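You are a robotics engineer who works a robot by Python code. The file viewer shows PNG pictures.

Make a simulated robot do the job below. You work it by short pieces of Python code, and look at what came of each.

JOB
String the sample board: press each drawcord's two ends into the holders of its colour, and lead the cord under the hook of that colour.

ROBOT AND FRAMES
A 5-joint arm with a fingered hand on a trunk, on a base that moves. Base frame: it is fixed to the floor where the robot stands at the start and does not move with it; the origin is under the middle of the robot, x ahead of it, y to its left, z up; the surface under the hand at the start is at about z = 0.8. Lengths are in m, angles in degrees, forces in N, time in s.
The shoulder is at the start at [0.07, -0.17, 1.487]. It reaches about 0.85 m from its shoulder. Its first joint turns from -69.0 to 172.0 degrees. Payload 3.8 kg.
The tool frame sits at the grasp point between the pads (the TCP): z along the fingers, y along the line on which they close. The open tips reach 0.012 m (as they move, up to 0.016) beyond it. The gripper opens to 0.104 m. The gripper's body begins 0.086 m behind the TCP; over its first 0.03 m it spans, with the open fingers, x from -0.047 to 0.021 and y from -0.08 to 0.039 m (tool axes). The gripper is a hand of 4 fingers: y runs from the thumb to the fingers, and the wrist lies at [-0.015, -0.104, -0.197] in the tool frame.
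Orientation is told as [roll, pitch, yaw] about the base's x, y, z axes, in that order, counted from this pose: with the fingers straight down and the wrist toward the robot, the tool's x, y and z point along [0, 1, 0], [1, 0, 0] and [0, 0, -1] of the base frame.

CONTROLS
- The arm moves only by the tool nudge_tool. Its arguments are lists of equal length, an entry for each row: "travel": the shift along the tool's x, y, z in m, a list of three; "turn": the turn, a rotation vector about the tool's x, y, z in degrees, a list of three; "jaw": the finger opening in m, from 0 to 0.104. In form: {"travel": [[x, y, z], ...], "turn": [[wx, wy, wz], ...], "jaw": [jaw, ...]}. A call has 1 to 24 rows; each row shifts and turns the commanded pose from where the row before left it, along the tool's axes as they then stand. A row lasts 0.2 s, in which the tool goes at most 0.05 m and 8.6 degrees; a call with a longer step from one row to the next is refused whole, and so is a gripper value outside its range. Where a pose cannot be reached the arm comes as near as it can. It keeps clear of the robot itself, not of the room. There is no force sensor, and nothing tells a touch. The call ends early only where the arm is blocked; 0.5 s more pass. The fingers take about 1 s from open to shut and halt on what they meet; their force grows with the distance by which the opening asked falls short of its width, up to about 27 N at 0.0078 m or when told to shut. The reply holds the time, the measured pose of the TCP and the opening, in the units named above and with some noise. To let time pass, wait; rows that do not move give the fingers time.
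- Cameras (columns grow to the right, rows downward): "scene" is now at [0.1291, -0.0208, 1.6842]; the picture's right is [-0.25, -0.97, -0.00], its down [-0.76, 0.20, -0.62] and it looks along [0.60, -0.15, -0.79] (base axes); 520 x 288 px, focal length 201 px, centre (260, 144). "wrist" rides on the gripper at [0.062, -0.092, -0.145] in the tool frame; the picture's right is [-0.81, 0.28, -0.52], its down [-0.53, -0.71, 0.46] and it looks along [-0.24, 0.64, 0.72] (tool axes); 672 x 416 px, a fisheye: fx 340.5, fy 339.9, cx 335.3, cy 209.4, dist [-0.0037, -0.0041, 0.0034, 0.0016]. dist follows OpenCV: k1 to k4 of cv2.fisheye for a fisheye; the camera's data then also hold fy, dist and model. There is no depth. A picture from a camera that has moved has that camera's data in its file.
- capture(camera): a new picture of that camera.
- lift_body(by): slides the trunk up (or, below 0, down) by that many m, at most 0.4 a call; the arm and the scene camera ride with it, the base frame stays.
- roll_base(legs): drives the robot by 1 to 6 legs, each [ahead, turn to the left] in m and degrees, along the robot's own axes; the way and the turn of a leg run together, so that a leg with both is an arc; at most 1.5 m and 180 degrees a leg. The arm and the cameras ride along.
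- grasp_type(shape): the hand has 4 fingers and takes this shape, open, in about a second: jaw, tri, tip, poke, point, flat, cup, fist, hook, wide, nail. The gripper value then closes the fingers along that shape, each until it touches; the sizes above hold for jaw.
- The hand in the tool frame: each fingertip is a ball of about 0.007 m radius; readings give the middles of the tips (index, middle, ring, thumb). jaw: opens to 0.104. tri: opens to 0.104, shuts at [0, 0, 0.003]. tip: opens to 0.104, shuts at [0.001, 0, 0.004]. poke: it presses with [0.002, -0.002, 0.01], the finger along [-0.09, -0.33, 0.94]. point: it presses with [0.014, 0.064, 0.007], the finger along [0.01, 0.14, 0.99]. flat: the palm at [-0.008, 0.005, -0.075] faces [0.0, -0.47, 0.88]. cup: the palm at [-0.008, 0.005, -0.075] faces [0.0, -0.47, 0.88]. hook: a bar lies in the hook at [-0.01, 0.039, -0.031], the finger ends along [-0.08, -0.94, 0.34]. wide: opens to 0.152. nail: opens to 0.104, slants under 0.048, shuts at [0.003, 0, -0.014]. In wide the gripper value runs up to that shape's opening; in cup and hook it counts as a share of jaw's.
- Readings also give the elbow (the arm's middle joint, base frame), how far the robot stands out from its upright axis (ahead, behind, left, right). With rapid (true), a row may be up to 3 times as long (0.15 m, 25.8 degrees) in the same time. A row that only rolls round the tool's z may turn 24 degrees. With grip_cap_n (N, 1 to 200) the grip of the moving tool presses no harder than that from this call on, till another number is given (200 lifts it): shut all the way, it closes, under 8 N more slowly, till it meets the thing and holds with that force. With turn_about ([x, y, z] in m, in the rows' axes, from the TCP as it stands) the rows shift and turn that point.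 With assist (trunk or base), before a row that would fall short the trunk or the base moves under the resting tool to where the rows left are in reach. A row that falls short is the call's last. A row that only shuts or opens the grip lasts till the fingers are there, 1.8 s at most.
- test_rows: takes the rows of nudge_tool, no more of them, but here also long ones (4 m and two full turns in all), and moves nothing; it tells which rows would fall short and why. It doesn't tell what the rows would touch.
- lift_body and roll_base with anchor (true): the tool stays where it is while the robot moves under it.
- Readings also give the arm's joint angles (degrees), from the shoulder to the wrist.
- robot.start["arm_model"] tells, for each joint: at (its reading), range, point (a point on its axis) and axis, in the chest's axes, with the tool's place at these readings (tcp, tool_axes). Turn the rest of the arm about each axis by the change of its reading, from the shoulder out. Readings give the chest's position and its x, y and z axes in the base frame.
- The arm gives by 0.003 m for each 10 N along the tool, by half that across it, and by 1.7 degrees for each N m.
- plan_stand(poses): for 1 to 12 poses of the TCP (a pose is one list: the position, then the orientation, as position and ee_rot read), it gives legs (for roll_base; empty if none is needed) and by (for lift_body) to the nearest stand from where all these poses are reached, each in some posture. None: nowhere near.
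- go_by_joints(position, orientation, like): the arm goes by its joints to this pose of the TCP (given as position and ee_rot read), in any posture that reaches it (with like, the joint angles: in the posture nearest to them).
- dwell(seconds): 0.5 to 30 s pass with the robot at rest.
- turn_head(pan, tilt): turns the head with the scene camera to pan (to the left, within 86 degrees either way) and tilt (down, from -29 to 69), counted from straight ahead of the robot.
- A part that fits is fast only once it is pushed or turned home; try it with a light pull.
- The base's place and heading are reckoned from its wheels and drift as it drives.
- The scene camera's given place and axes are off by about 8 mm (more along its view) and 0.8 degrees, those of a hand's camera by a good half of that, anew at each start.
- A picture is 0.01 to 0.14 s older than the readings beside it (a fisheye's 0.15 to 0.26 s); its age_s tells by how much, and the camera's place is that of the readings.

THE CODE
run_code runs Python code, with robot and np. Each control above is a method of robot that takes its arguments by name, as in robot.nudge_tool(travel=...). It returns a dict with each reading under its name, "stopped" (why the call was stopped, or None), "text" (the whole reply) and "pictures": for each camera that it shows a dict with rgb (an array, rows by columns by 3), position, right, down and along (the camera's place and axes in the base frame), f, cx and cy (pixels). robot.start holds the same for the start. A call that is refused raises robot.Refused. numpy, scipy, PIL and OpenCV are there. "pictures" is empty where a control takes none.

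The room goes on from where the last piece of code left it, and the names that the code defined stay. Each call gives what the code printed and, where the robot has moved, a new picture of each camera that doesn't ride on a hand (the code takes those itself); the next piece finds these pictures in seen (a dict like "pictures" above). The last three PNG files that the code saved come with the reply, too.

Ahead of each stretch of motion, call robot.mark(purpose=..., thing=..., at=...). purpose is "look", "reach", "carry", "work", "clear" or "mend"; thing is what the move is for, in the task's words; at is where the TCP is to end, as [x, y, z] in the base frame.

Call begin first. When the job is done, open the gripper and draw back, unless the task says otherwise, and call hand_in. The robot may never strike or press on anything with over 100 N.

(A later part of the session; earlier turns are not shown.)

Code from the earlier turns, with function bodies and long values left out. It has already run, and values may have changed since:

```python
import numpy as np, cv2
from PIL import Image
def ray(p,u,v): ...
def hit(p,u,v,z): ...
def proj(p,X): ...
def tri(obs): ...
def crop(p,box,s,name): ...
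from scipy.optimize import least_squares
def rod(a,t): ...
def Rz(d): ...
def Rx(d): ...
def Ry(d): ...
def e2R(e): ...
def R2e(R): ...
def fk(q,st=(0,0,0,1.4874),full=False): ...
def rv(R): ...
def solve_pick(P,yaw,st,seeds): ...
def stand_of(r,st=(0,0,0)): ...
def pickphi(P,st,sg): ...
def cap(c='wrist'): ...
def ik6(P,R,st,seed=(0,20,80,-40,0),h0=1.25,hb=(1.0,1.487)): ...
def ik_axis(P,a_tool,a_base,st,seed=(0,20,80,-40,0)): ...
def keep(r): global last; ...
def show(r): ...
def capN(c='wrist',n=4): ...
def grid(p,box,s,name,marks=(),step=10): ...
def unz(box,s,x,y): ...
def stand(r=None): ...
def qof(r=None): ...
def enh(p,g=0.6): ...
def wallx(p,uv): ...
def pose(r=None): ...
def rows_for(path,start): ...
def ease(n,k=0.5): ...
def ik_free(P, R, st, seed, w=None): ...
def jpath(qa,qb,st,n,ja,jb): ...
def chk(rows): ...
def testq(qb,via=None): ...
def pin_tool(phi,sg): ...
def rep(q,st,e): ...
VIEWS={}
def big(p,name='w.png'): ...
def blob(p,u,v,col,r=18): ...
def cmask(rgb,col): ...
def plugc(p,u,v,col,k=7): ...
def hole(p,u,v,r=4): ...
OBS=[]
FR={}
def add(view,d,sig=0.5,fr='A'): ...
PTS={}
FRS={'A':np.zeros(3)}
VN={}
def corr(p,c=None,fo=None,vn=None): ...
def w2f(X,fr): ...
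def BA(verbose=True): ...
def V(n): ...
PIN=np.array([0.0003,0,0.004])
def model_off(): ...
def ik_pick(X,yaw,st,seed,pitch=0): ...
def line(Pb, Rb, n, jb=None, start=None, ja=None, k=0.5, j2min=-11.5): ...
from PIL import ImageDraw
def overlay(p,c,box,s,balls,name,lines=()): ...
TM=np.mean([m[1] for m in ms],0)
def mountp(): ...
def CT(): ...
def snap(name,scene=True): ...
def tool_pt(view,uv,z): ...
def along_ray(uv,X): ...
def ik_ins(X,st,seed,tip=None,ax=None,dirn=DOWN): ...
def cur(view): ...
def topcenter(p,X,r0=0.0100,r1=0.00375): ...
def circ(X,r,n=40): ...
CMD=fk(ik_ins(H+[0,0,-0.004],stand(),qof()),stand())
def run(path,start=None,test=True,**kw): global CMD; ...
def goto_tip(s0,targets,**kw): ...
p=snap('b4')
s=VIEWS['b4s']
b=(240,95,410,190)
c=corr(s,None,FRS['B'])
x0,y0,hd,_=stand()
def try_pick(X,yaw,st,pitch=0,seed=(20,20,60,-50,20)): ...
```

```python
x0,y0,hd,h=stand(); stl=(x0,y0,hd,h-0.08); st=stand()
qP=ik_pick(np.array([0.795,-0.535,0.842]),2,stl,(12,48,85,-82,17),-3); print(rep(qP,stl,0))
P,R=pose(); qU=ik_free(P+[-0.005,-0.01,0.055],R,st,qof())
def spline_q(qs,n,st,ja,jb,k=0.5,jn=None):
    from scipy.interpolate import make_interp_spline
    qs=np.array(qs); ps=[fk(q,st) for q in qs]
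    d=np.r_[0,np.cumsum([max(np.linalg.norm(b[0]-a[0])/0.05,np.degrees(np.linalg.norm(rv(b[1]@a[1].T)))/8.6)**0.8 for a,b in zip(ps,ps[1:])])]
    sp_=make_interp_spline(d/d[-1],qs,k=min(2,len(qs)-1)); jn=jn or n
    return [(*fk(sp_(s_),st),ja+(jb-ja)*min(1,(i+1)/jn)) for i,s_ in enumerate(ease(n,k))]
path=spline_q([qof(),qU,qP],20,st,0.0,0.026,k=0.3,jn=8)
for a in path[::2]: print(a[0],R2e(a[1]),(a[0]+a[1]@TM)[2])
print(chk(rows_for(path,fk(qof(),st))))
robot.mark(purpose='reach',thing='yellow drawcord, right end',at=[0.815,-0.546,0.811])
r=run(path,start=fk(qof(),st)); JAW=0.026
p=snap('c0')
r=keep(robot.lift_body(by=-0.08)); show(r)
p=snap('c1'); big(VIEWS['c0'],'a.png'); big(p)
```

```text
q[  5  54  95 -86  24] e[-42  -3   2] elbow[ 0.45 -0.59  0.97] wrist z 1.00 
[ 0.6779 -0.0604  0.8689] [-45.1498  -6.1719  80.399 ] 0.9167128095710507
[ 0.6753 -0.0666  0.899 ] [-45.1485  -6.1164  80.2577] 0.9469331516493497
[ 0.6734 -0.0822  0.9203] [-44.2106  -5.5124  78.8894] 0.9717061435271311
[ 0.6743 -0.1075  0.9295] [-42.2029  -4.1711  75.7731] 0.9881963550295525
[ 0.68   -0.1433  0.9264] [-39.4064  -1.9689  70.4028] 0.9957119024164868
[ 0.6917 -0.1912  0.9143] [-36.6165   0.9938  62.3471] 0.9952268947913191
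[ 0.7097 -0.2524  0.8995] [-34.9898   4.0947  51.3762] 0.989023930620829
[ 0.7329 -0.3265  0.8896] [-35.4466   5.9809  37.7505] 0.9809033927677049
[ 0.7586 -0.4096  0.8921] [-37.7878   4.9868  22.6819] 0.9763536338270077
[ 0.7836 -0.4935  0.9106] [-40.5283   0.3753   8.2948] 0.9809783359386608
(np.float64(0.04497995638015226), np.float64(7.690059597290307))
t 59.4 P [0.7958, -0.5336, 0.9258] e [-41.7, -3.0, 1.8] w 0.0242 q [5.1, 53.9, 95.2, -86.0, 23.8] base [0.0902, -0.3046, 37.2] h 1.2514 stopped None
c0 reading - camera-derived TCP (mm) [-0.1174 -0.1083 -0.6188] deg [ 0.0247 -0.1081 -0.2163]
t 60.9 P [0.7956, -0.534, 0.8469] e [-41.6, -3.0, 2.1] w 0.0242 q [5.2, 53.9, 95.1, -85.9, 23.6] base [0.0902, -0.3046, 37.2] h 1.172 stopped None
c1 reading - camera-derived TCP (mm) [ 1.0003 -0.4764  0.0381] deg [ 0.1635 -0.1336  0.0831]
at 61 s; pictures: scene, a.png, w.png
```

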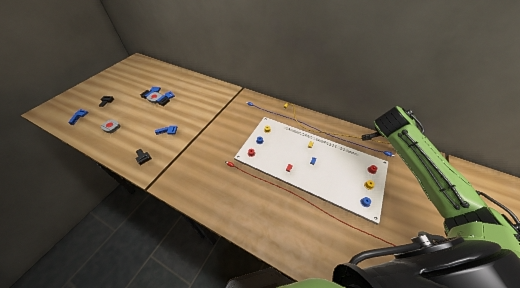

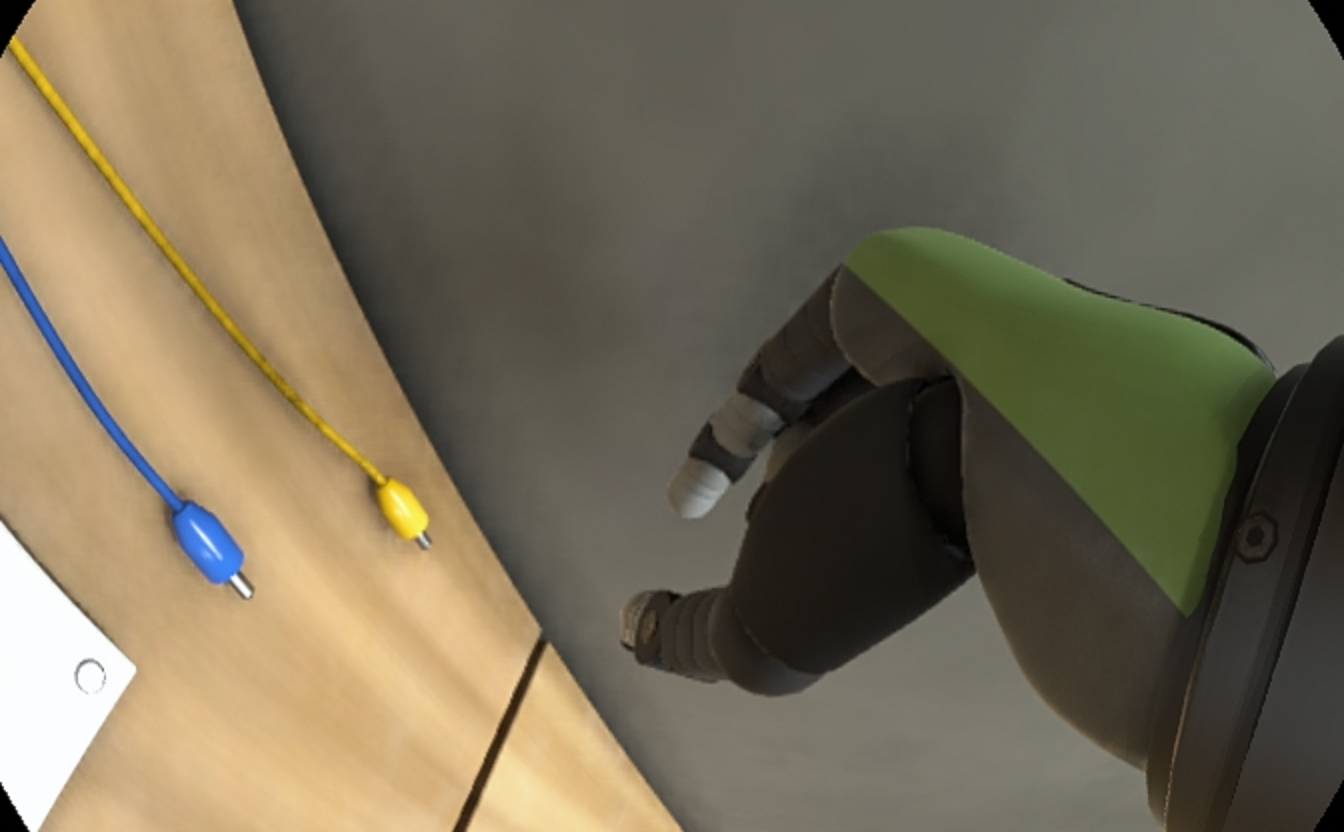

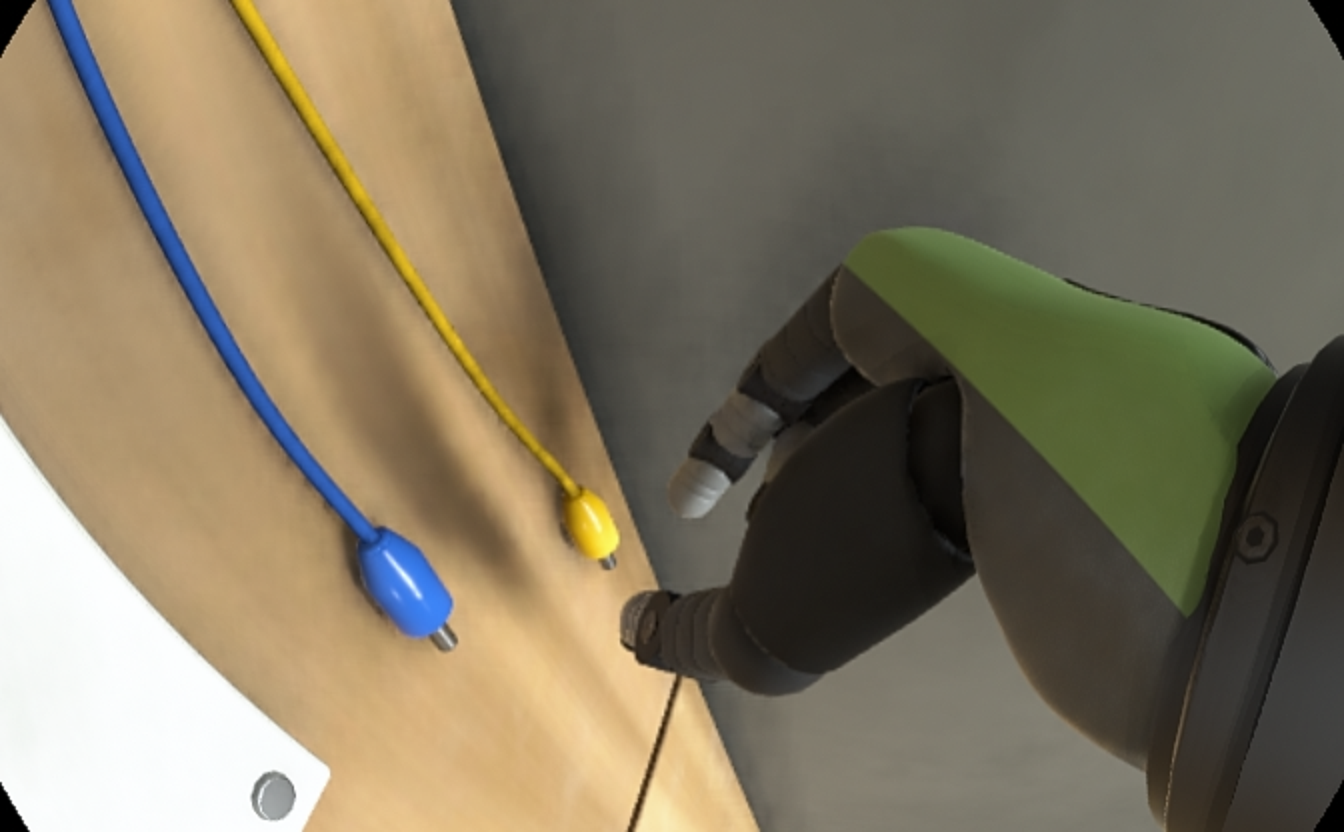

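```python
from scipy.spatial import ConvexHull
from scipy import ndimage as ndi
def colorness(rgb,col):
    f=rgb.astype(float); R,G,B=f[...,0],f[...,1],f[...,2]
    if col=='y': return ((np.minimum(R,G*1.15)-B)/(np.maximum(R,G)+8)-0.62)/0.3
    if col=='b': return ((B-R)/(B+R+10)-0.12)/0.3
    if col=='r': return ((R-G)/(R+G+10)-0.33)/0.25
def contour(p,u,v,col,r=40,k=None):
    x0,y0=max(int(u)-r,0),max(int(v)-r,0); sub=p['rgb'][y0:int(v)+r,x0:int(u)+r]; S=4
    up=cv2.resize(sub,None,fx=S,fy=S,interpolation=cv2.INTER_CUBIC); m=(colorness(up,col)>0)
    m=ndi.binary_fill_holes(m).astype(np.uint8); dt=cv2.distanceTransform(m,cv2.DIST_L2,5)
    yy,xx=np.mgrid[:m.shape[0],:m.shape[1]]; near=np.hypot(xx/S+x0-u,yy/S+y0-v)<7
    k=k or int(dt[near].max()*0.5)*2+1
    se=lambda n:cv2.getStructuringElement(cv2.MORPH_ELLIPSE,(n,n))
    o=cv2.morphologyEx(m,cv2.MORPH_OPEN,se(k)); n,l=cv2.connectedComponents(o); i=np.bincount(l[near&(o>0)]).argmax(); o=(l==i).astype(np.uint8)
    od=cv2.dilate(o,se(7)); cs=cv2.findContours(m,cv2.RETR_EXTERNAL,cv2.CHAIN_APPROX_NONE)[0]; c=np.vstack([x[:,0] for x in cs]); c=c[od[c[:,1],c[:,0]]>0][::4]
    return (c+.5)/S-.5+[x0,y0]
def projN(p,X):
    d=X-p['position']; x,y,z=d@p['right'],d@p['down'],d@p['along']
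    if p.get('model')!='fisheye': return np.c_[p['cx']+p['f']*x/z,p['cy']+p['f']*y/z]
    r=np.hypot(x,y); t=np.arctan2(r,z); k=p['dist']; td=t*(1+k[0]*t**2+k[1]*t**4+k[2]*t**6+k[3]*t**8)
    return np.c_[p['cx']+p['f']*td*x/r,p['cy']+p['fy']*td*y/r]
SH=np.array([0.0065,0.0145,0.024,0.0033]); PINL=0.012; PINR=0.00225
TH=np.linspace(0,2*np.pi,36,endpoint=False)
def rings(F,a,prof):
    e1=np.cross(a,[0.31,0.17,0.9]); e1/=np.linalg.norm(e1); e2=np.cross(a,e1); C=np.outer(np.cos(TH),e1)+np.outer(np.sin(TH),e2)
    return np.vstack([F+a*s+C*r for s,r in prof])
def body(F,a,sh=None):
    sh=SH if sh is None else sh
    return rings(F,a,[(0,sh[0]-0.0008),(-0.0008,sh[0]),(-sh[1],sh[0]),(-sh[2],sh[3])])
def pinpts(F,a): return rings(F,a,[(0,PINR),(PINL-0.0018,PINR),(PINL-0.0005,PINR*0.7),(PINL,PINR*0.3)])
def hull(c,X): U=projN(c,X); return U[ConvexHull(U).vertices]
def sdist(c,X,pts):
    E=ConvexHull(projN(c,X)).equations; return (pts@E[:,:2].T+E[:,2]).max(1)
def dirv(h,t): return np.array([np.cos(h)*np.cos(t),np.sin(h)*np.cos(t),np.sin(t)])
def draw_plug(p,c,F,a,box,s,name,pts=None,extra=()):
    im=Image.fromarray((255*(p['rgb']/255.)**0.75).astype(np.uint8)).crop(box); im=im.resize((im.width*s,im.height*s),Image.BICUBIC); d=ImageDraw.Draw(im)
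    T=lambda uv:((uv[0]-box[0]+.5)*s,(uv[1]-box[1]+.5)*s)
    for X in (body(F,a),pinpts(F,a)):
        h_=hull(c,X); d.line([T(x) for x in np.vstack([h_,h_[:1]])],fill=(255,0,255))
    for X,col in extra: d.line([T(x) for x in projN(c,np.array(X))],fill=col)
    if pts is not None:
        for x in pts: X,Y=T(x); d.ellipse([X-1,Y-1,X+1,Y+1],fill=(0,255,0))
    if name: im.save(name)
    return im
def VW(n): return corr(VIEWS[n],None,FRS[FR[n]],VN.get(n))
b=(0,0,672,416)
add('c0',dict(pbR=plugc(VIEWS['c0'],104,271,'b',11)[0],c2=unz(b,2,137,667),s2=unz(b,2,90,676)),0.5,'B')
add('c1',dict(pbR=plugc(VIEWS['c1'],202,292,'b',15)[0],c2=unz(b,2,332,770),s2=unz(b,2,273,795)),0.6,'B')
add('b4',dict(yL=(302.3,278.4),bL=(258.6,206),rL=(184,72.6),pbL=(341.5,210.5)),0.5,'B')
Z=BA(False)
obs=[(n,contour(VIEWS[n],*[o[2:4] for o in OBS if o[0]==n and o[1]=='pbR'][0],'b')) for n in('w2','a0','c0','c1')]
def f(x):
    return np.concatenate([sdist(VW(n),body(x[:3],dirv(*x[3:5]),x[5:9]),pts+x[9+2*i:11+2*i]) for i,(n,pts) in enumerate(obs)]+[x[9:]*3])
sol=least_squares(f,np.r_[0.752,-0.5,0.8067,-1.66,0,SH,np.zeros(8)],x_scale=np.r_[[1e-3]*3,.03,.03,[1e-3]*4,[.5]*8],loss='soft_l1',f_scale=0.4)
print(sol.x[:3],np.degrees(sol.x[3:5]),sol.x[5:9]*1e3,sol.x[9:],np.std(sol.fun))
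SH=sol.x[5:9].copy(); ims=[]
for n,pts in obs:
    u,v=pts.mean(0).astype(int); ims.append(np.array(draw_plug(VIEWS[n],VW(n),sol.x[:3],dirv(*sol.x[3:5]),(u-40,v-40,u+40,v+40),6,None,pts)))
Image.fromarray(np.vstack([np.hstack(ims[:2]),np.hstack(ims[2:])])).save('a.png')
```

```text
cost 53.9 n 106 w rot deg [-0.6203  0.1275 -0.3446] t mm [-1.6155 -1.2515  6.2755] sd [0.1105 0.1131 0.1193] [0.4938 0.4853 0.9315]
s [ 0.8377 -0.0346 -0.1228] [ -5.3143   5.5737 -11.9317] Z {'zp': np.float64(0.8079), 'zb': np.float64(0.814), 'zs': np.float64(0.8303), 'zh': np.float64(0.8322), 'zw': np.float64(0.8152)} [0.0007 0.0007 0.0007 0.0014 0.0007] F {'B': array([0.0001, 0.0009, 0.0032]), 'A': array([0., 0., 0.])}
  big a6 pyL [-0.8573 -0.3572]
[ 0.751  -0.5002  0.8081] [-93.7219  -2.178 ] [ 6.7353 15.5688 23.7509  3.9149] [ 0.0972 -0.0064 -0.0475 -0.0251 -0.1623  0.0288  0.0414 -0.0018] 0.3513678423698469
at 61 s; pictures: a.png
```

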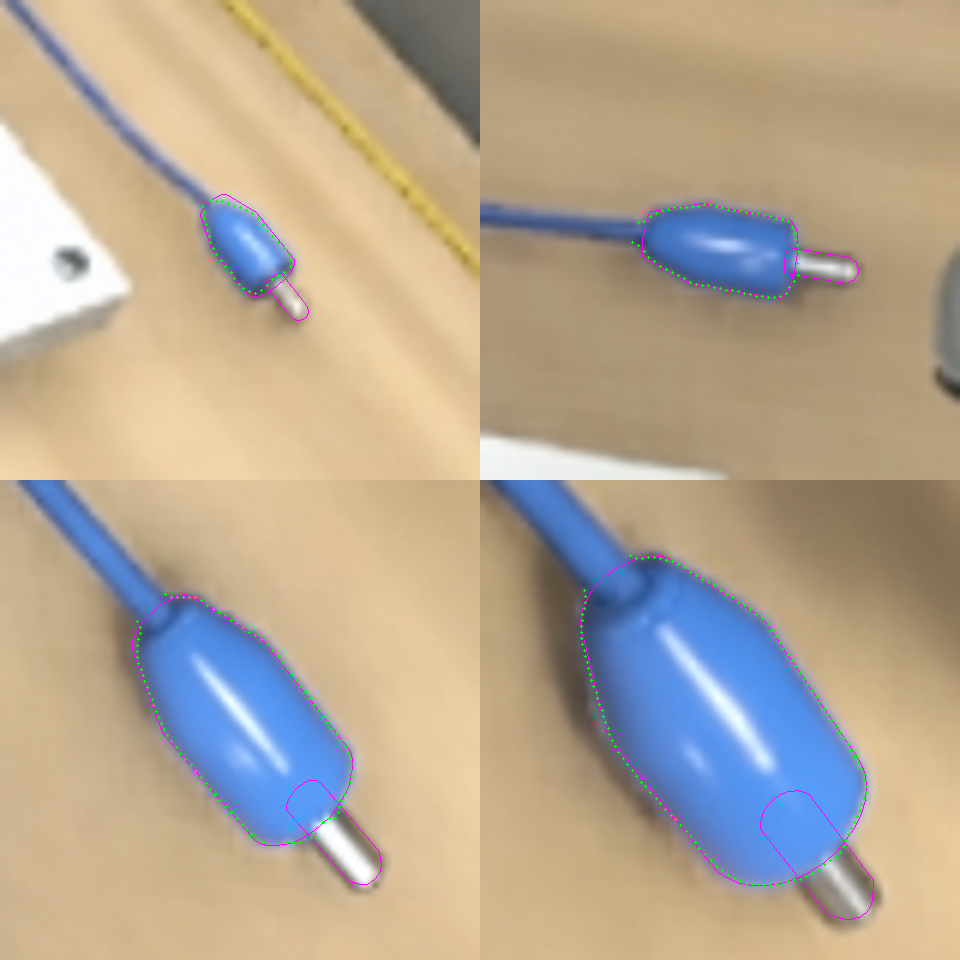

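```python
ZP=0.808
def fit_plug(views,col,head0,free_z=False,show_=True,name='a.png',keepf=None,s_=6):
    obs=[]
    for n,u,v in views:
        pts=contour(VIEWS[n],u,v,col)
        if keepf: pts=pts[keepf(n,pts)]
        obs.append((n,pts))
    n,u,v=views[-1]; a0=dirv(np.radians(head0),0); F0=hit(V(n),u,v,ZP)+a0*0.011
    def f(x): return np.concatenate([sdist(V(n),body(x[:3],dirv(*x[3:5])),pts)*0.3 for n,pts in obs]+[[(x[2]-ZP)/(0.005 if free_z else 0.0005),x[4]/(0.2 if free_z else 0.02)]])
    sol=least_squares(f,np.r_[F0,np.radians(head0),0],x_scale=[1e-3]*3+[.03,.03],loss='soft_l1',f_scale=0.15)
    F,a=sol.x[:3],dirv(*sol.x[3:5]); print('front',F,'heading,tilt',np.degrees(sol.x[3:5]),'rms',np.std(sol.fun)/0.3)
    if show_:
        ims=[]
        for n,pts in obs:
            u,v=pts.mean(0).astype(int); ims.append(np.array(draw_plug(VIEWS[n],V(n),F,a,(u-45,v-45,u+45,v+45),s_,None,pts)))
        Image.fromarray(np.hstack(ims)).save(name)
    return F,a
Fy,ay=fit_plug([('c0',201,254),('c1',295,262)],'y',-90,True)
Fy,ay=fit_plug([('c0',201,254),('c1',295,262)],'y',-90)
c=V('c1'); E=[hit(c,*unz(b,2,*uv),0.801) for uv in [(453,0),(600,425),(655,578)]]; print(E)
c=V('c0'); E=[hit(c,*unz(b,2,*uv),0.801) for uv in [(235,0),(400,385),(540,628)]]; print(E)
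```

```text
front [ 0.8153 -0.5605  0.8054] heading,tilt [-85.8404  -9.5763] rms 0.8922993844302557
front [ 0.8144 -0.5603  0.8072] heading,tilt [-87.9463  -4.1717] rms 1.4085380699851553
[array([ 0.8636, -0.3987,  0.801 ]), array([ 0.8516, -0.5436,  0.801 ]), array([ 0.8424, -0.6247,  0.801 ])]
[array([ 0.8658, -0.3663,  0.801 ]), array([ 0.8522, -0.522 ,  0.801 ]), array([ 0.8386, -0.6799,  0.801 ])]
at 61 s; pictures: a.png
```

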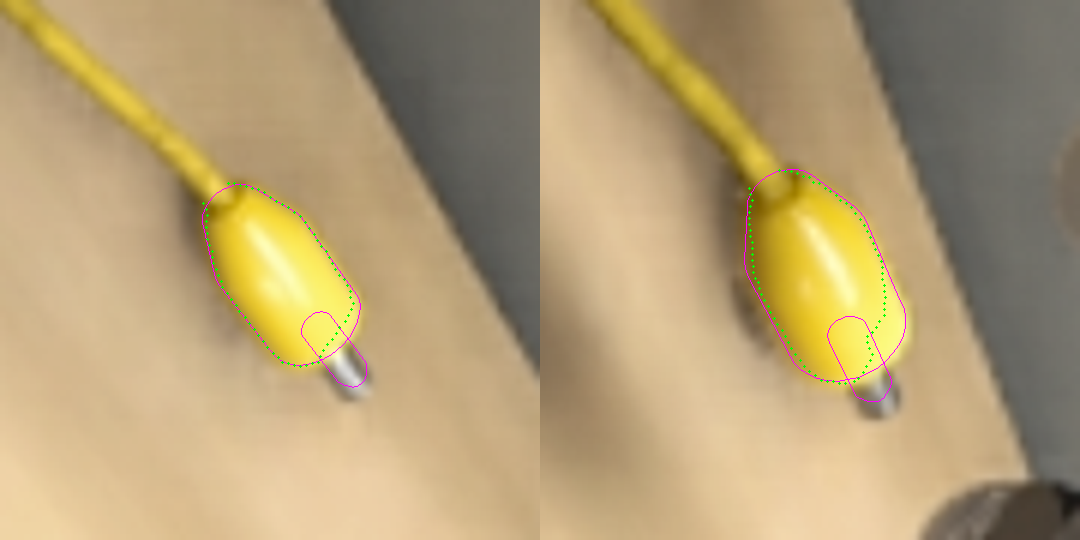

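```python
def colorness(rgb,col):
    f=rgb.astype(float); R,G,B=f[...,0],f[...,1],f[...,2]
    if col=='y': return (G-B)/(R+8)-np.where(G>225,0.30,0.44)
    if col=='b': return ((B-R)/(B+R+10)-0.12)/0.3
    if col=='r': return ((R-G)/(R+G+10)-0.33)/0.25
Fy,ay=fit_plug([('c0',201,254),('c1',295,262)],'y',-90,True)
Fy,ay=fit_plug([('c0',201,254),('c1',295,262)],'y',-90)
```

```text
front [ 0.8137 -0.5602  0.8079] heading,tilt [-91.086   -1.1521] rms 0.33579372344487207
front [ 0.8137 -0.5604  0.808 ] heading,tilt [-91.8365  -0.1038] rms 0.3467518023395729
at 61 s; pictures: a.png
```

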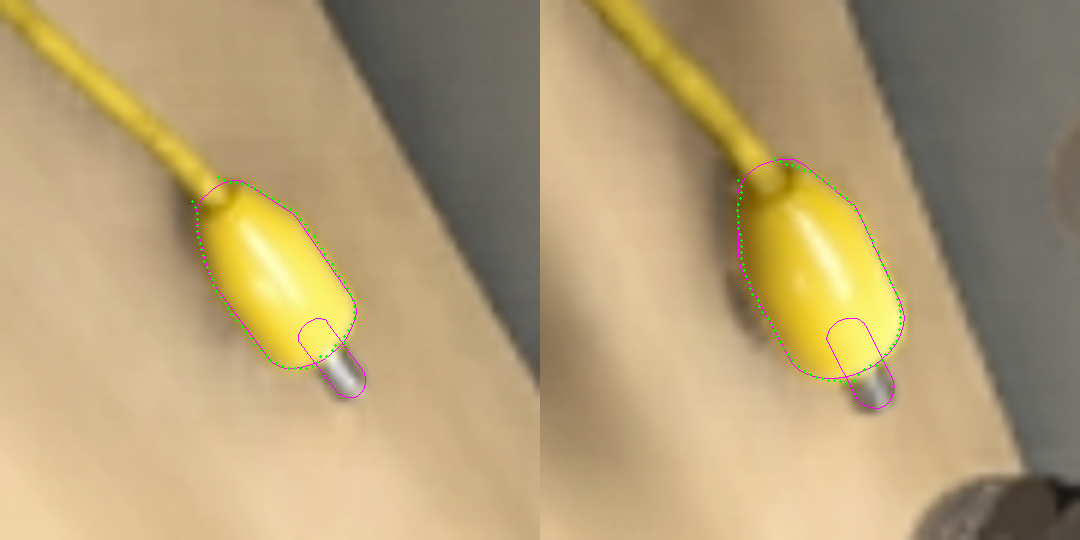

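```python
st=stand(); G=Fy-ay*0.0095
def approach(G,yaw,pitch,s0,dz=(0.016,0.008,0.003,0.0),jaw=None,n0=3):
    st=stand(); q=qof(); jaw=JAW if jaw is None else jaw
    q=ik_pick(G+[0,0,dz[0]],yaw,st,q,pitch); path=line(*fk(q,st),n0,jaw,start=s0,k=0.2)
    for z in dz[1:]:
        q=ik_pick(G+[0,0,z],yaw,st,q,pitch); path.append((*fk(q,st),jaw))
    print(rep(q,st,0)); return path
Gt=np.array([G[0]-0.002,G[1],0.8078])
r=run(approach(Gt,0.5,-2,cur('c1')),start=cur('c1')); print(CMD[0],r['fingertips'],r['chest axes'][2])
p=snap('c2'); bl=[(None,p['P']+p['R']@p['tips'][i],0.007,(255,0,0)) for i in(0,3)]
overlay(p,corr(p),(260,190,410,340),7,bl,'a.png'); print(p['P']+p['R']@PIN)
```

```text
q[  7  52  86 -78  24] e[-39  -2   0] elbow[ 0.45 -0.57  0.97] wrist z 0.97 
t 62.6 P [0.8111, -0.5479, 0.8114] e [-39.2, -2.1, 0.5] w 0.0244 q [7.1, 51.6, 85.8, -78.7, 23.7] base [0.0902, -0.3046, 37.2] h 1.1721 stopped None
[ 0.8118 -0.5486  0.8111] [[0.0, 0.0189, 0.0041], [-0.0086, -0.0041, -0.0474], [-0.0249, -0.0075, -0.0558], [-0.0023, -0.0214, 0.0026]] [-0.0002, 0.0, 1.0]
c2 reading - camera-derived TCP (mm) [-1.0319  1.1616  0.2861] deg [ 0.1386  0.0047 -0.0866]
[ 0.8123 -0.5514  0.8078]
at 63 s; pictures: scene, a.png
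```

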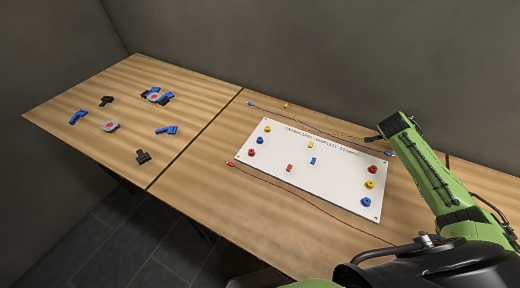

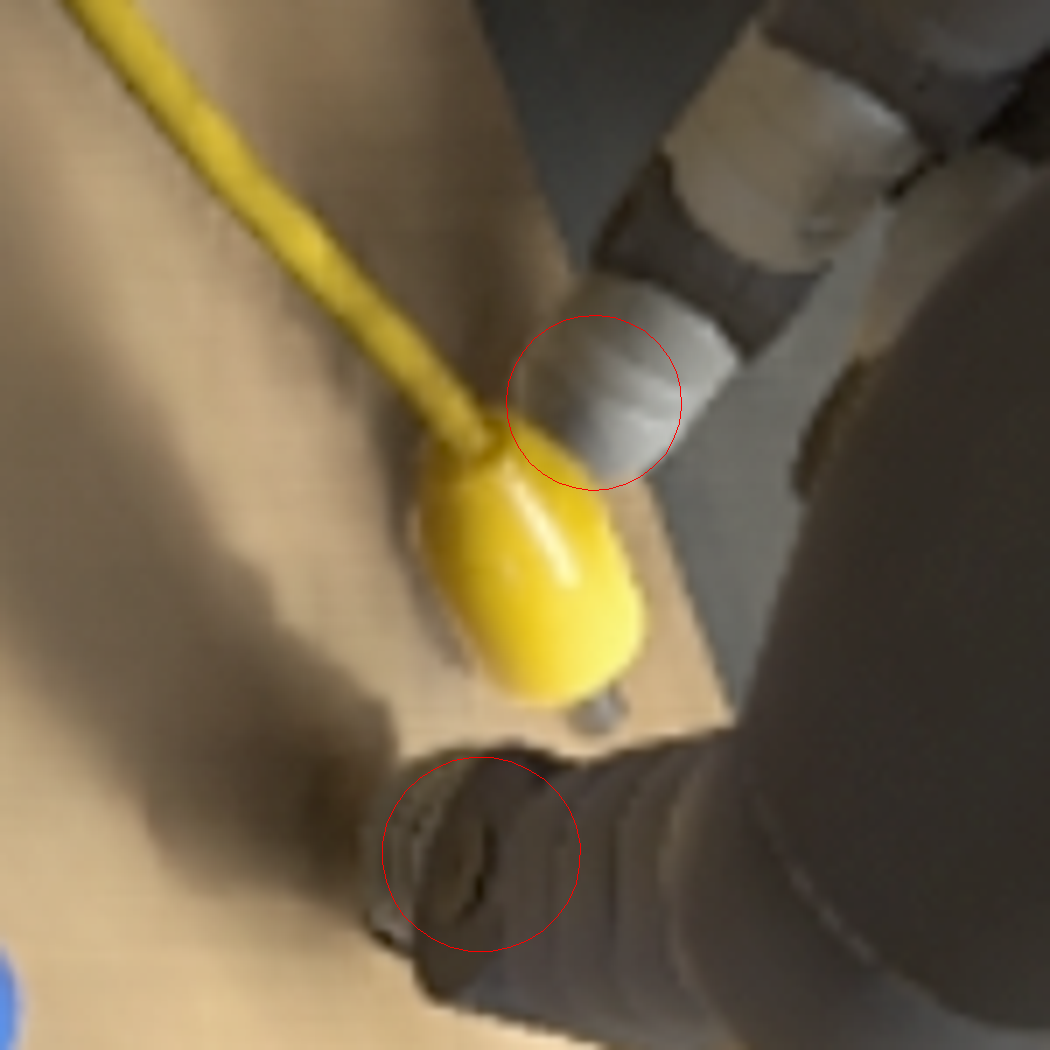

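```python
F2,a2=fit_plug([('c2',335,271)],'y',-91.5,name='b.png')
print('in tool: front',p['R'].T@(F2-p['P']),'axis',p['R'].T@a2)
r=run([(CMD[0]+[0,0,0.0005],CMD[1],0.0)],start=CMD,test=False,grip_cap_n=10); JAW=0.0; print(r['fingertips'])
p=snap('c3'); bl=[(None,p['P']+p['R']@p['tips'][i],0.007,(255,0,0)) for i in(0,3)]
overlay(p,corr(p),(260,190,410,340),7,bl,'a.png')
```

```text
front [ 0.815  -0.5608  0.8076] heading,tilt [-90.9954  -0.2033] rms 0.4824689306284445
in tool: front [-0.0068  0.0027  0.0103] axis [-0.7715 -0.0278  0.6356]
t 63.7 P [0.8108, -0.5479, 0.8116] e [-39.3, -2.1, 0.5] w 0.0087 q [7.0, 51.7, 85.9, -78.8, 23.8] base [0.0902, -0.3046, 37.2] h 1.172 stopped None
[[0.0002, 0.0082, 0.003], [-0.009, -0.0038, -0.049], [-0.0251, -0.0071, -0.0567], [-0.001, -0.0149, 0.0036]]
c3 reading - camera-derived TCP (mm) [-0.9937  1.1165  0.329 ] deg [ 0.0563  0.012  -0.0704]
at 64 s; pictures: scene, b.png, a.png
```

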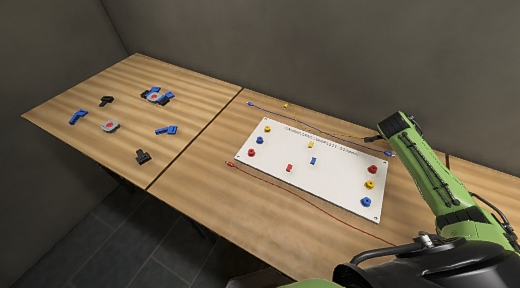

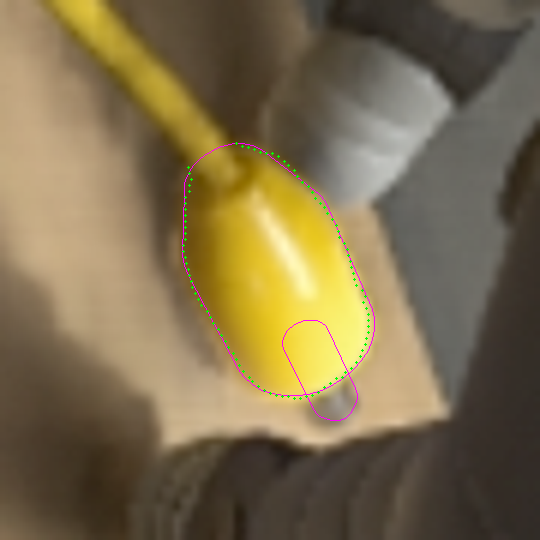

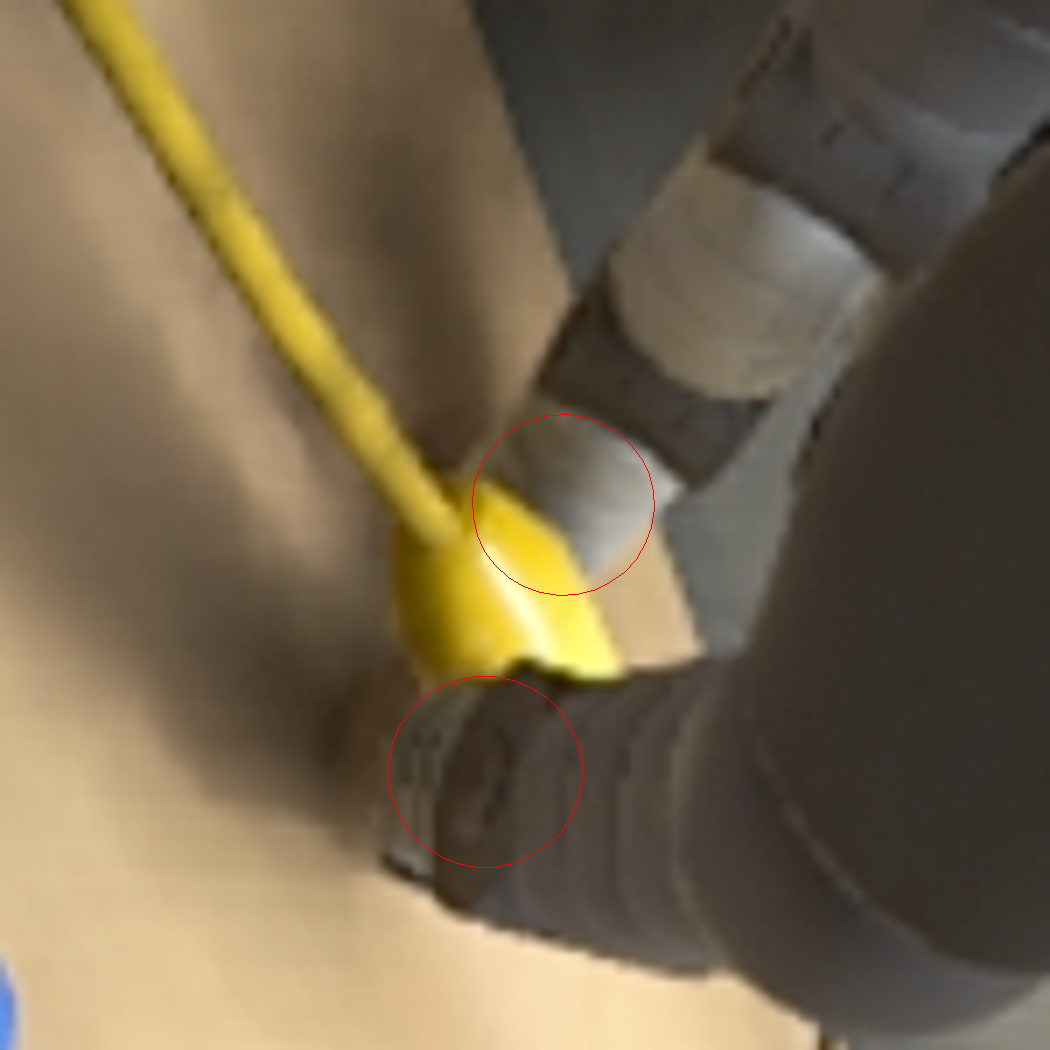

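```python
F3,a3=fit_plug([('c3',331,277)],'y',-91.5,name='b.png',keepf=lambda n,pts:pts[:,1]<282.5,s_=10)
FT,AT=p['R'].T@(F3-p['P']),p['R'].T@a3; print('in tool: front',FT,'axis',AT)
mid=(p['tips'][0]+p['tips'][3])/2; d=mid-FT; print('pinch along',d@AT,'off',d-AT*(d@AT))
TIP=FT+AT*PINL; AXT=AT.copy()
HR=w2f(PTS['yR'],'B'); print(HR)
x0,y0,hd,h=stand()
for hd_ in (37.2,):
  for h_ in (1.3,1.33,1.36,1.4,1.44):
    for dz in (0,0.06):
      out=set()
      for seed in [(-36,43,83,14,103),(-40,60,130,-70,150)]:
        try: q=ik_ins(HR+[0,0,dz],(x0,y0,hd_,h_),seed); out.add(rep(q,(x0,y0,hd_,h_),0))
        except AssertionError: pass
      print(h_,dz,out)
```

```text
front [ 0.8066 -0.5598  0.808 ] heading,tilt [-94.8903   0.0063] rms 0.5434133150369073
in tool: front [-0.0063 -0.0054  0.0092] axis [-0.772  -0.0951  0.6285]
pinch along -0.008466038753793861 off [-0.0006  0.0013 -0.0006]
[ 0.5875 -0.4353  0.8302]
1.3 0 {'q[-43  63  81  37 106] e[51 -5 22] elbow[ 0.36 -0.69  1.17] wrist z 0.96 '}
1.3 0.06 {'q[-46  77  80  51 108] e[51 -5 39] elbow[ 0.42 -0.68  1.23] wrist z 1.02 '}
1.33 0 {'q[-41  56  80  32 104] e[51 -5 14] elbow[ 0.34 -0.68  1.17] wrist z 0.96 '}
1.33 0.06 {'q[-45  70  81  44 108] e[51 -5 30] elbow[ 0.39 -0.69  1.23] wrist z 1.02 '}
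1.36 0 {'q[-38  49  78  28 102] e[51 -5  7] elbow[ 0.31 -0.67  1.17] wrist z 0.96 '}
1.36 0.06 {'q[-43  63  81  37 106] e[51 -5 22] elbow[ 0.36 -0.69  1.23] wrist z 1.02 '}
1.4 0 {'q[-33  41  72  26  98] e[51 -5  0] elbow[ 0.29 -0.64  1.17] wrist z 0.96 '}
1.4 0.06 {'q[-40  54  80  30 103] e[51 -5 11] elbow[ 0.33 -0.68  1.23] wrist z 1.02 '}
1.44 0 {'q[-27  35  63  28  94] e[51 -5 -6] elbow[ 0.28 -0.61  1.18] wrist z 0.96 '}
1.44 0.06 {'q[-35  45  75  27 100] e[51 -5  3] elbow[ 0.3  -0.66  1.23] wrist z 1.02 '}
at 64 s; pictures: b.png
```

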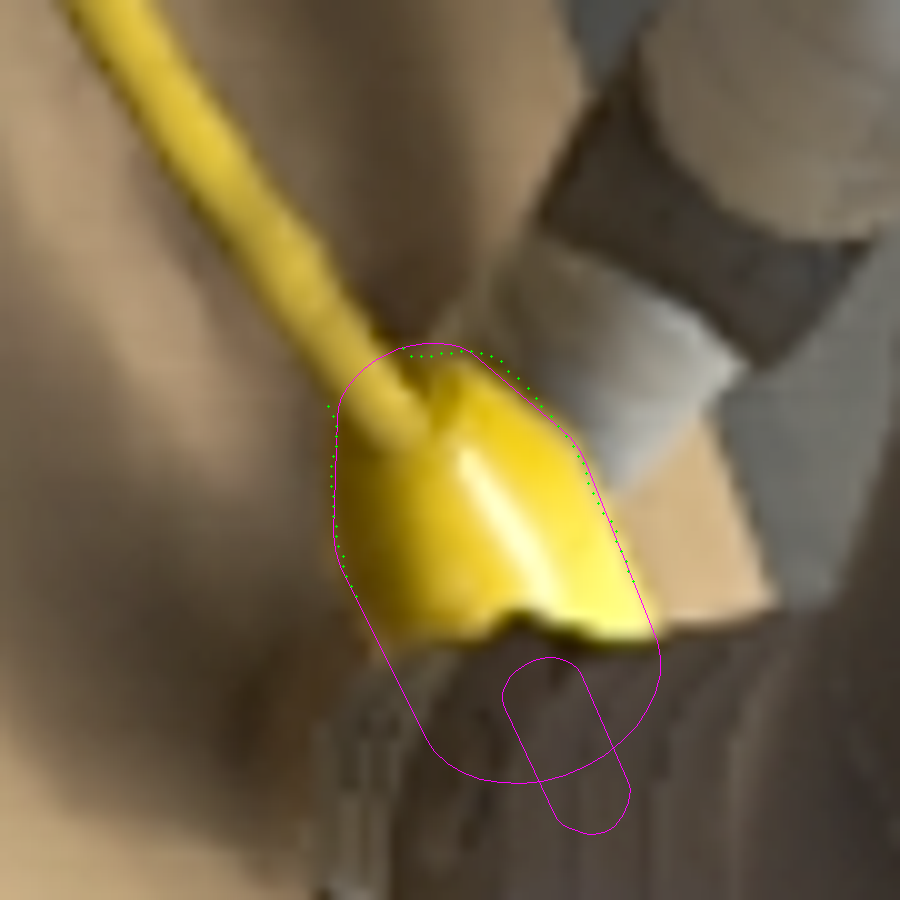

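```python
robot.mark(purpose='carry',thing='yellow drawcord, right end',at=[0.59,-0.45,0.85])
st=stand(); P,R=CMD
q1=ik_free(P+[-0.008,0,0.018],R,st,qof())
q2=ik_free(np.array([0.69,-0.565,0.865]),e2R([-25,0,12]),st,q1); print(rep(q2,st,0))
path=spline_q([qof(),q1,q2],9,st,0,0,k=0.6)
for a in path: print(a[0],R2e(a[1]))
r=run(path,start=fk(qof(),st)); print(r['fingertips'])
p=snap('c4')
r=keep(robot.lift_body(by=0.208)); show(r)
p=snap('c5'); grid(VIEWS['c5s'],(240,110,440,260),7,'s.png'); grid(enh(VIEWS['c4'],0.75),(280,230,380,320),9,'a.png'); grid(enh(p,0.75),(280,230,380,320),9,'b.png')
```

```text
q[-33  79 121 -96  64] e[-50 -12   4] elbow[ 0.44 -0.67  1.1 ] wrist z 0.98 
[ 0.8095 -0.5469  0.8186] [-39.7772  -2.1846   0.3262]
[ 0.805  -0.548   0.8278] [-40.5978  -2.5297  -0.0367]
[ 0.7966 -0.5527  0.8383] [-41.8619  -3.3795  -0.6864]
[ 0.7836 -0.5603  0.8489] [-43.5505  -4.8872  -1.4181]
[ 0.7667 -0.5684  0.8584] [-45.4932  -6.9815  -1.7492]
[ 0.7469 -0.5734  0.8655] [-47.3584  -9.2538  -1.1765]
[ 0.7257 -0.5734  0.8687] [-48.7483 -11.0795   0.3862]
[ 0.7055 -0.5695  0.8677] [-49.4176 -12.0341   2.4059]
[ 0.69  -0.565  0.865] [-49.5048 -12.243    4.0392]
t 66.0 P [0.6898, -0.5651, 0.8642] e [-49.2, -12.3, 4.1] w 0.0069 q [-33.0, 78.4, 121.3, -96.5, 64.0] base [0.0902, -0.3046, 37.2] h 1.172 stopped None
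[[0.0009, 0.0088, 0.0047], [-0.0088, -0.0035, -0.0578], [-0.0257, -0.0038, -0.0649], [-0.001, -0.0149, 0.0036]]
c4 reading - camera-derived TCP (mm) [-0.3592  2.4988  1.6451] deg [ 0.0069 -0.1329  0.2789]
t 69.0 P [0.6896, -0.5674, 1.071] e [-49.4, -12.3, 3.8] w 0.0088 q [-32.9, 78.4, 121.3, -96.7, 63.9] base [0.0902, -0.3046, 37.2] h 1.3783 stopped None
c5 reading - camera-derived TCP (mm) [-0.6744 -1.6466 -0.535 ] deg [-0.0343 -0.0975 -0.0206]
at 69 s; pictures: scene, s.png, a.png, b.png
```

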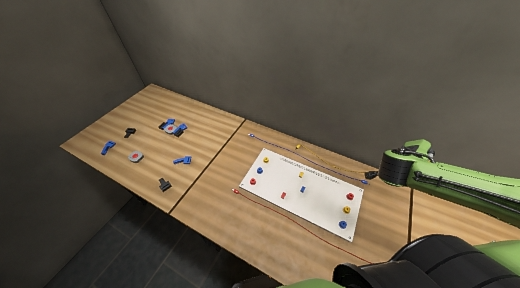

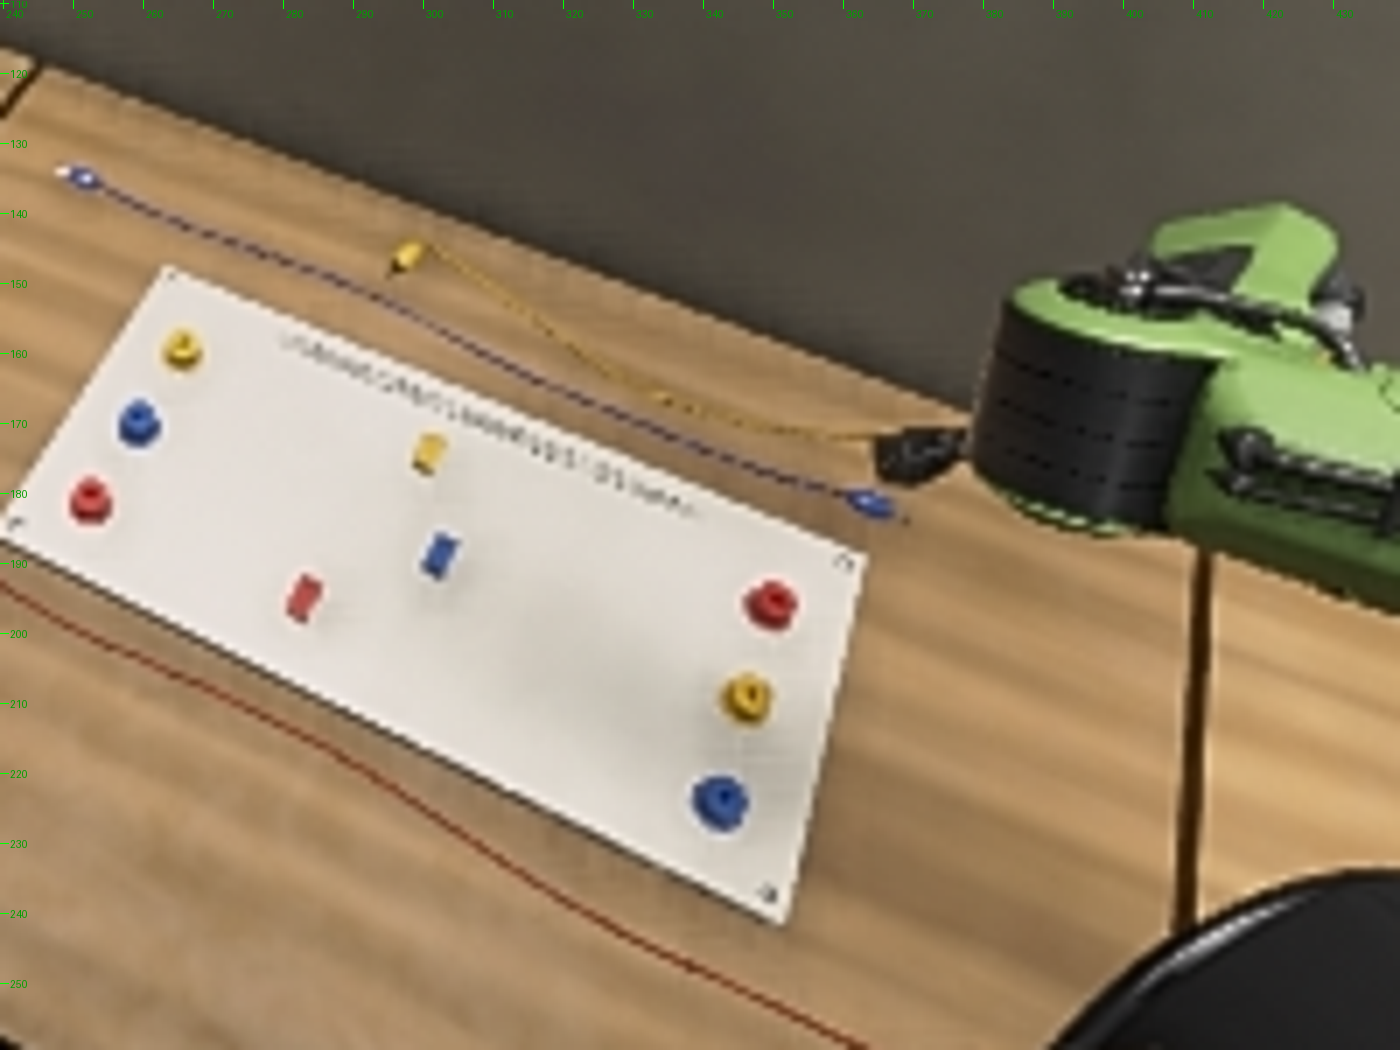

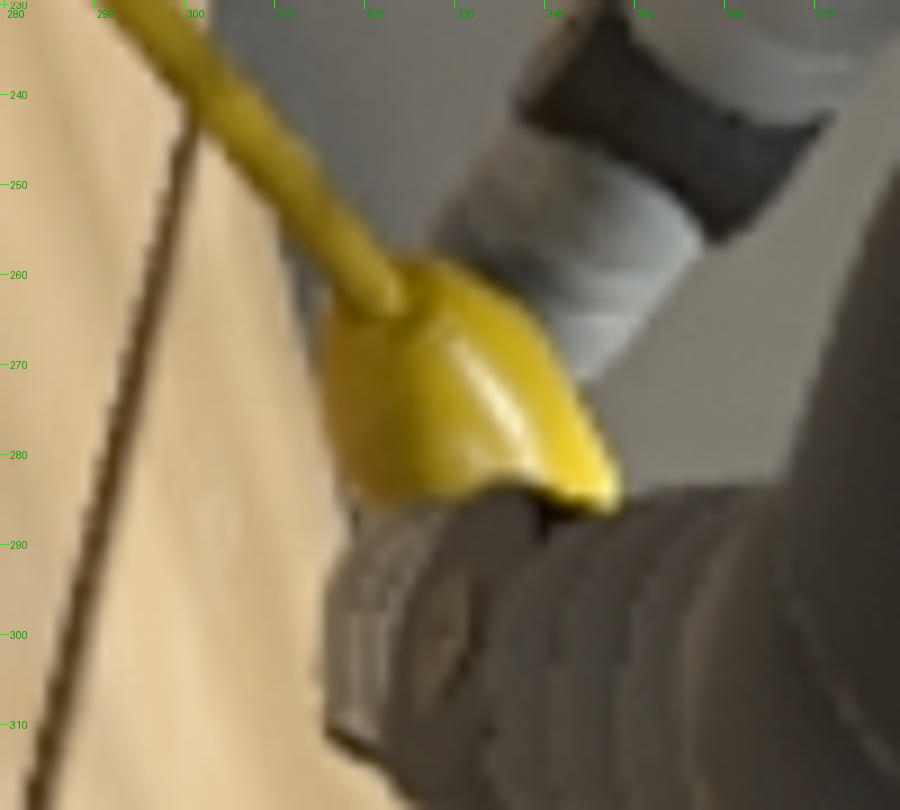

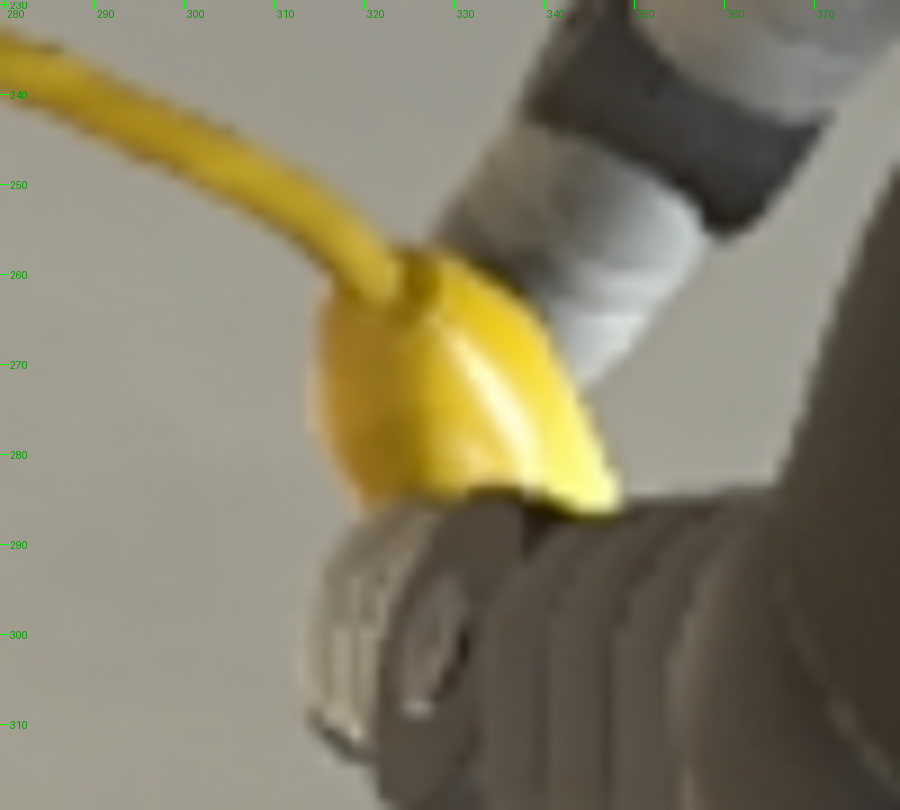

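```python
def fit_hand(view,col,F0,a0,up,vmax=282.5,uv=(331,272),name='b.png',rear=None,sig=(0.0005,0.0006,0.03),keepf=None,tipuv=None,ymid=None):
    # plug pose in the tool frame; priors: place along its axis, height and levelness as at the grasp
    p=VIEWS[view]; ct=CT(); pts=contour(p,*uv,col); pts=pts[pts[:,1]<vmax]
    if keepf: pts=pts[keepf(pts)]
    side=np.cross(up,a0); side/=np.linalg.norm(side); up=np.cross(a0,side)
    def un(x):
        a=a0+side*x[3]+up*x[4]; a/=np.linalg.norm(a); C=F0-a0*0.0095+a0*x[0]+side*x[1]+up*x[2]; return C+a*0.0095,a,C
    def f(x):
        F,a,C=un(x); r=[(sdist(ct,body(F,a),pts)-x[5])*0.6,[x[0]/sig[0],x[2]/sig[1],x[4]/sig[2],x[3]/0.2,x[5]/0.3]]
        if rear is not None: r.append((proj(ct,F-a*SH[2])-rear)/0.5)
        if tipuv is not None: r.append((proj(ct,F+a*(PINL-PINR))-tipuv)/0.3)
        if ymid is not None: r.append([(C[1]-ymid)/0.001])
        return np.concatenate(r)
    sol=least_squares(f,np.zeros(6),x_scale=[1e-3]*3+[.03,.03,.3],loss='soft_l1',f_scale=0.5); F,a,C=un(sol.x)
    print(view,'d(mm)',sol.x[:3]*1e3,'deg',np.degrees(sol.x[3:5]),'bias',round(sol.x[5],2),'centre',C*1e3,'axis',a,'tip',(F+a*PINL)*1e3,'rms',np.std(sdist(ct,body(F,a),pts)).round(2))
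    if name: draw_plug(p,ct,F,a,(285,240,365,320),11,name,pts,extra=[(rings(F,a,[(-SH[2],SH[3])]),(0,255,255))])
    return F,a
p2=VIEWS['c2']; F0=p2['R'].T@(F2-p2['P'])+[0,-0.006,0]; a0=p2['R'].T@a2; UP=p2['R'].T@[0,0,1.]
fit_hand('c3','y',F0,a0,UP,name=None)
fit_hand('c4','y',F0,a0,UP,name='a.png')
fit_hand('c5','y',F0,a0,UP,name='b.png');
```

```text
c3 d(mm) [-0.0504 -0.6238 -0.1475] deg [-2.7557 -0.0548] bias 0.04 centre [ 0.6297 -3.7103  4.2763] axis [-0.7701 -0.0758  0.6334] tip [-15.9274  -5.3401  17.8946] rms 0.55
c4 d(mm) [-0.0632 -0.67   -3.0955] deg [-24.3921  -0.0506] bias -3.76 centre [ 2.515  -3.864   6.5379] axis [-0.7101 -0.4169  0.5675] tip [-12.7513 -12.8275  18.7382] rms 2.46
c5 d(mm) [-0.0203 -0.6478 -0.176 ] deg [-5.3611 -0.4786] bias -0.12 centre [ 0.6245 -3.7362  4.3163] axis [-0.763  -0.1211  0.635 ] tip [-15.7801  -6.3388  17.9679] rms 2.11
at 69 s; pictures: a.png, b.png
```

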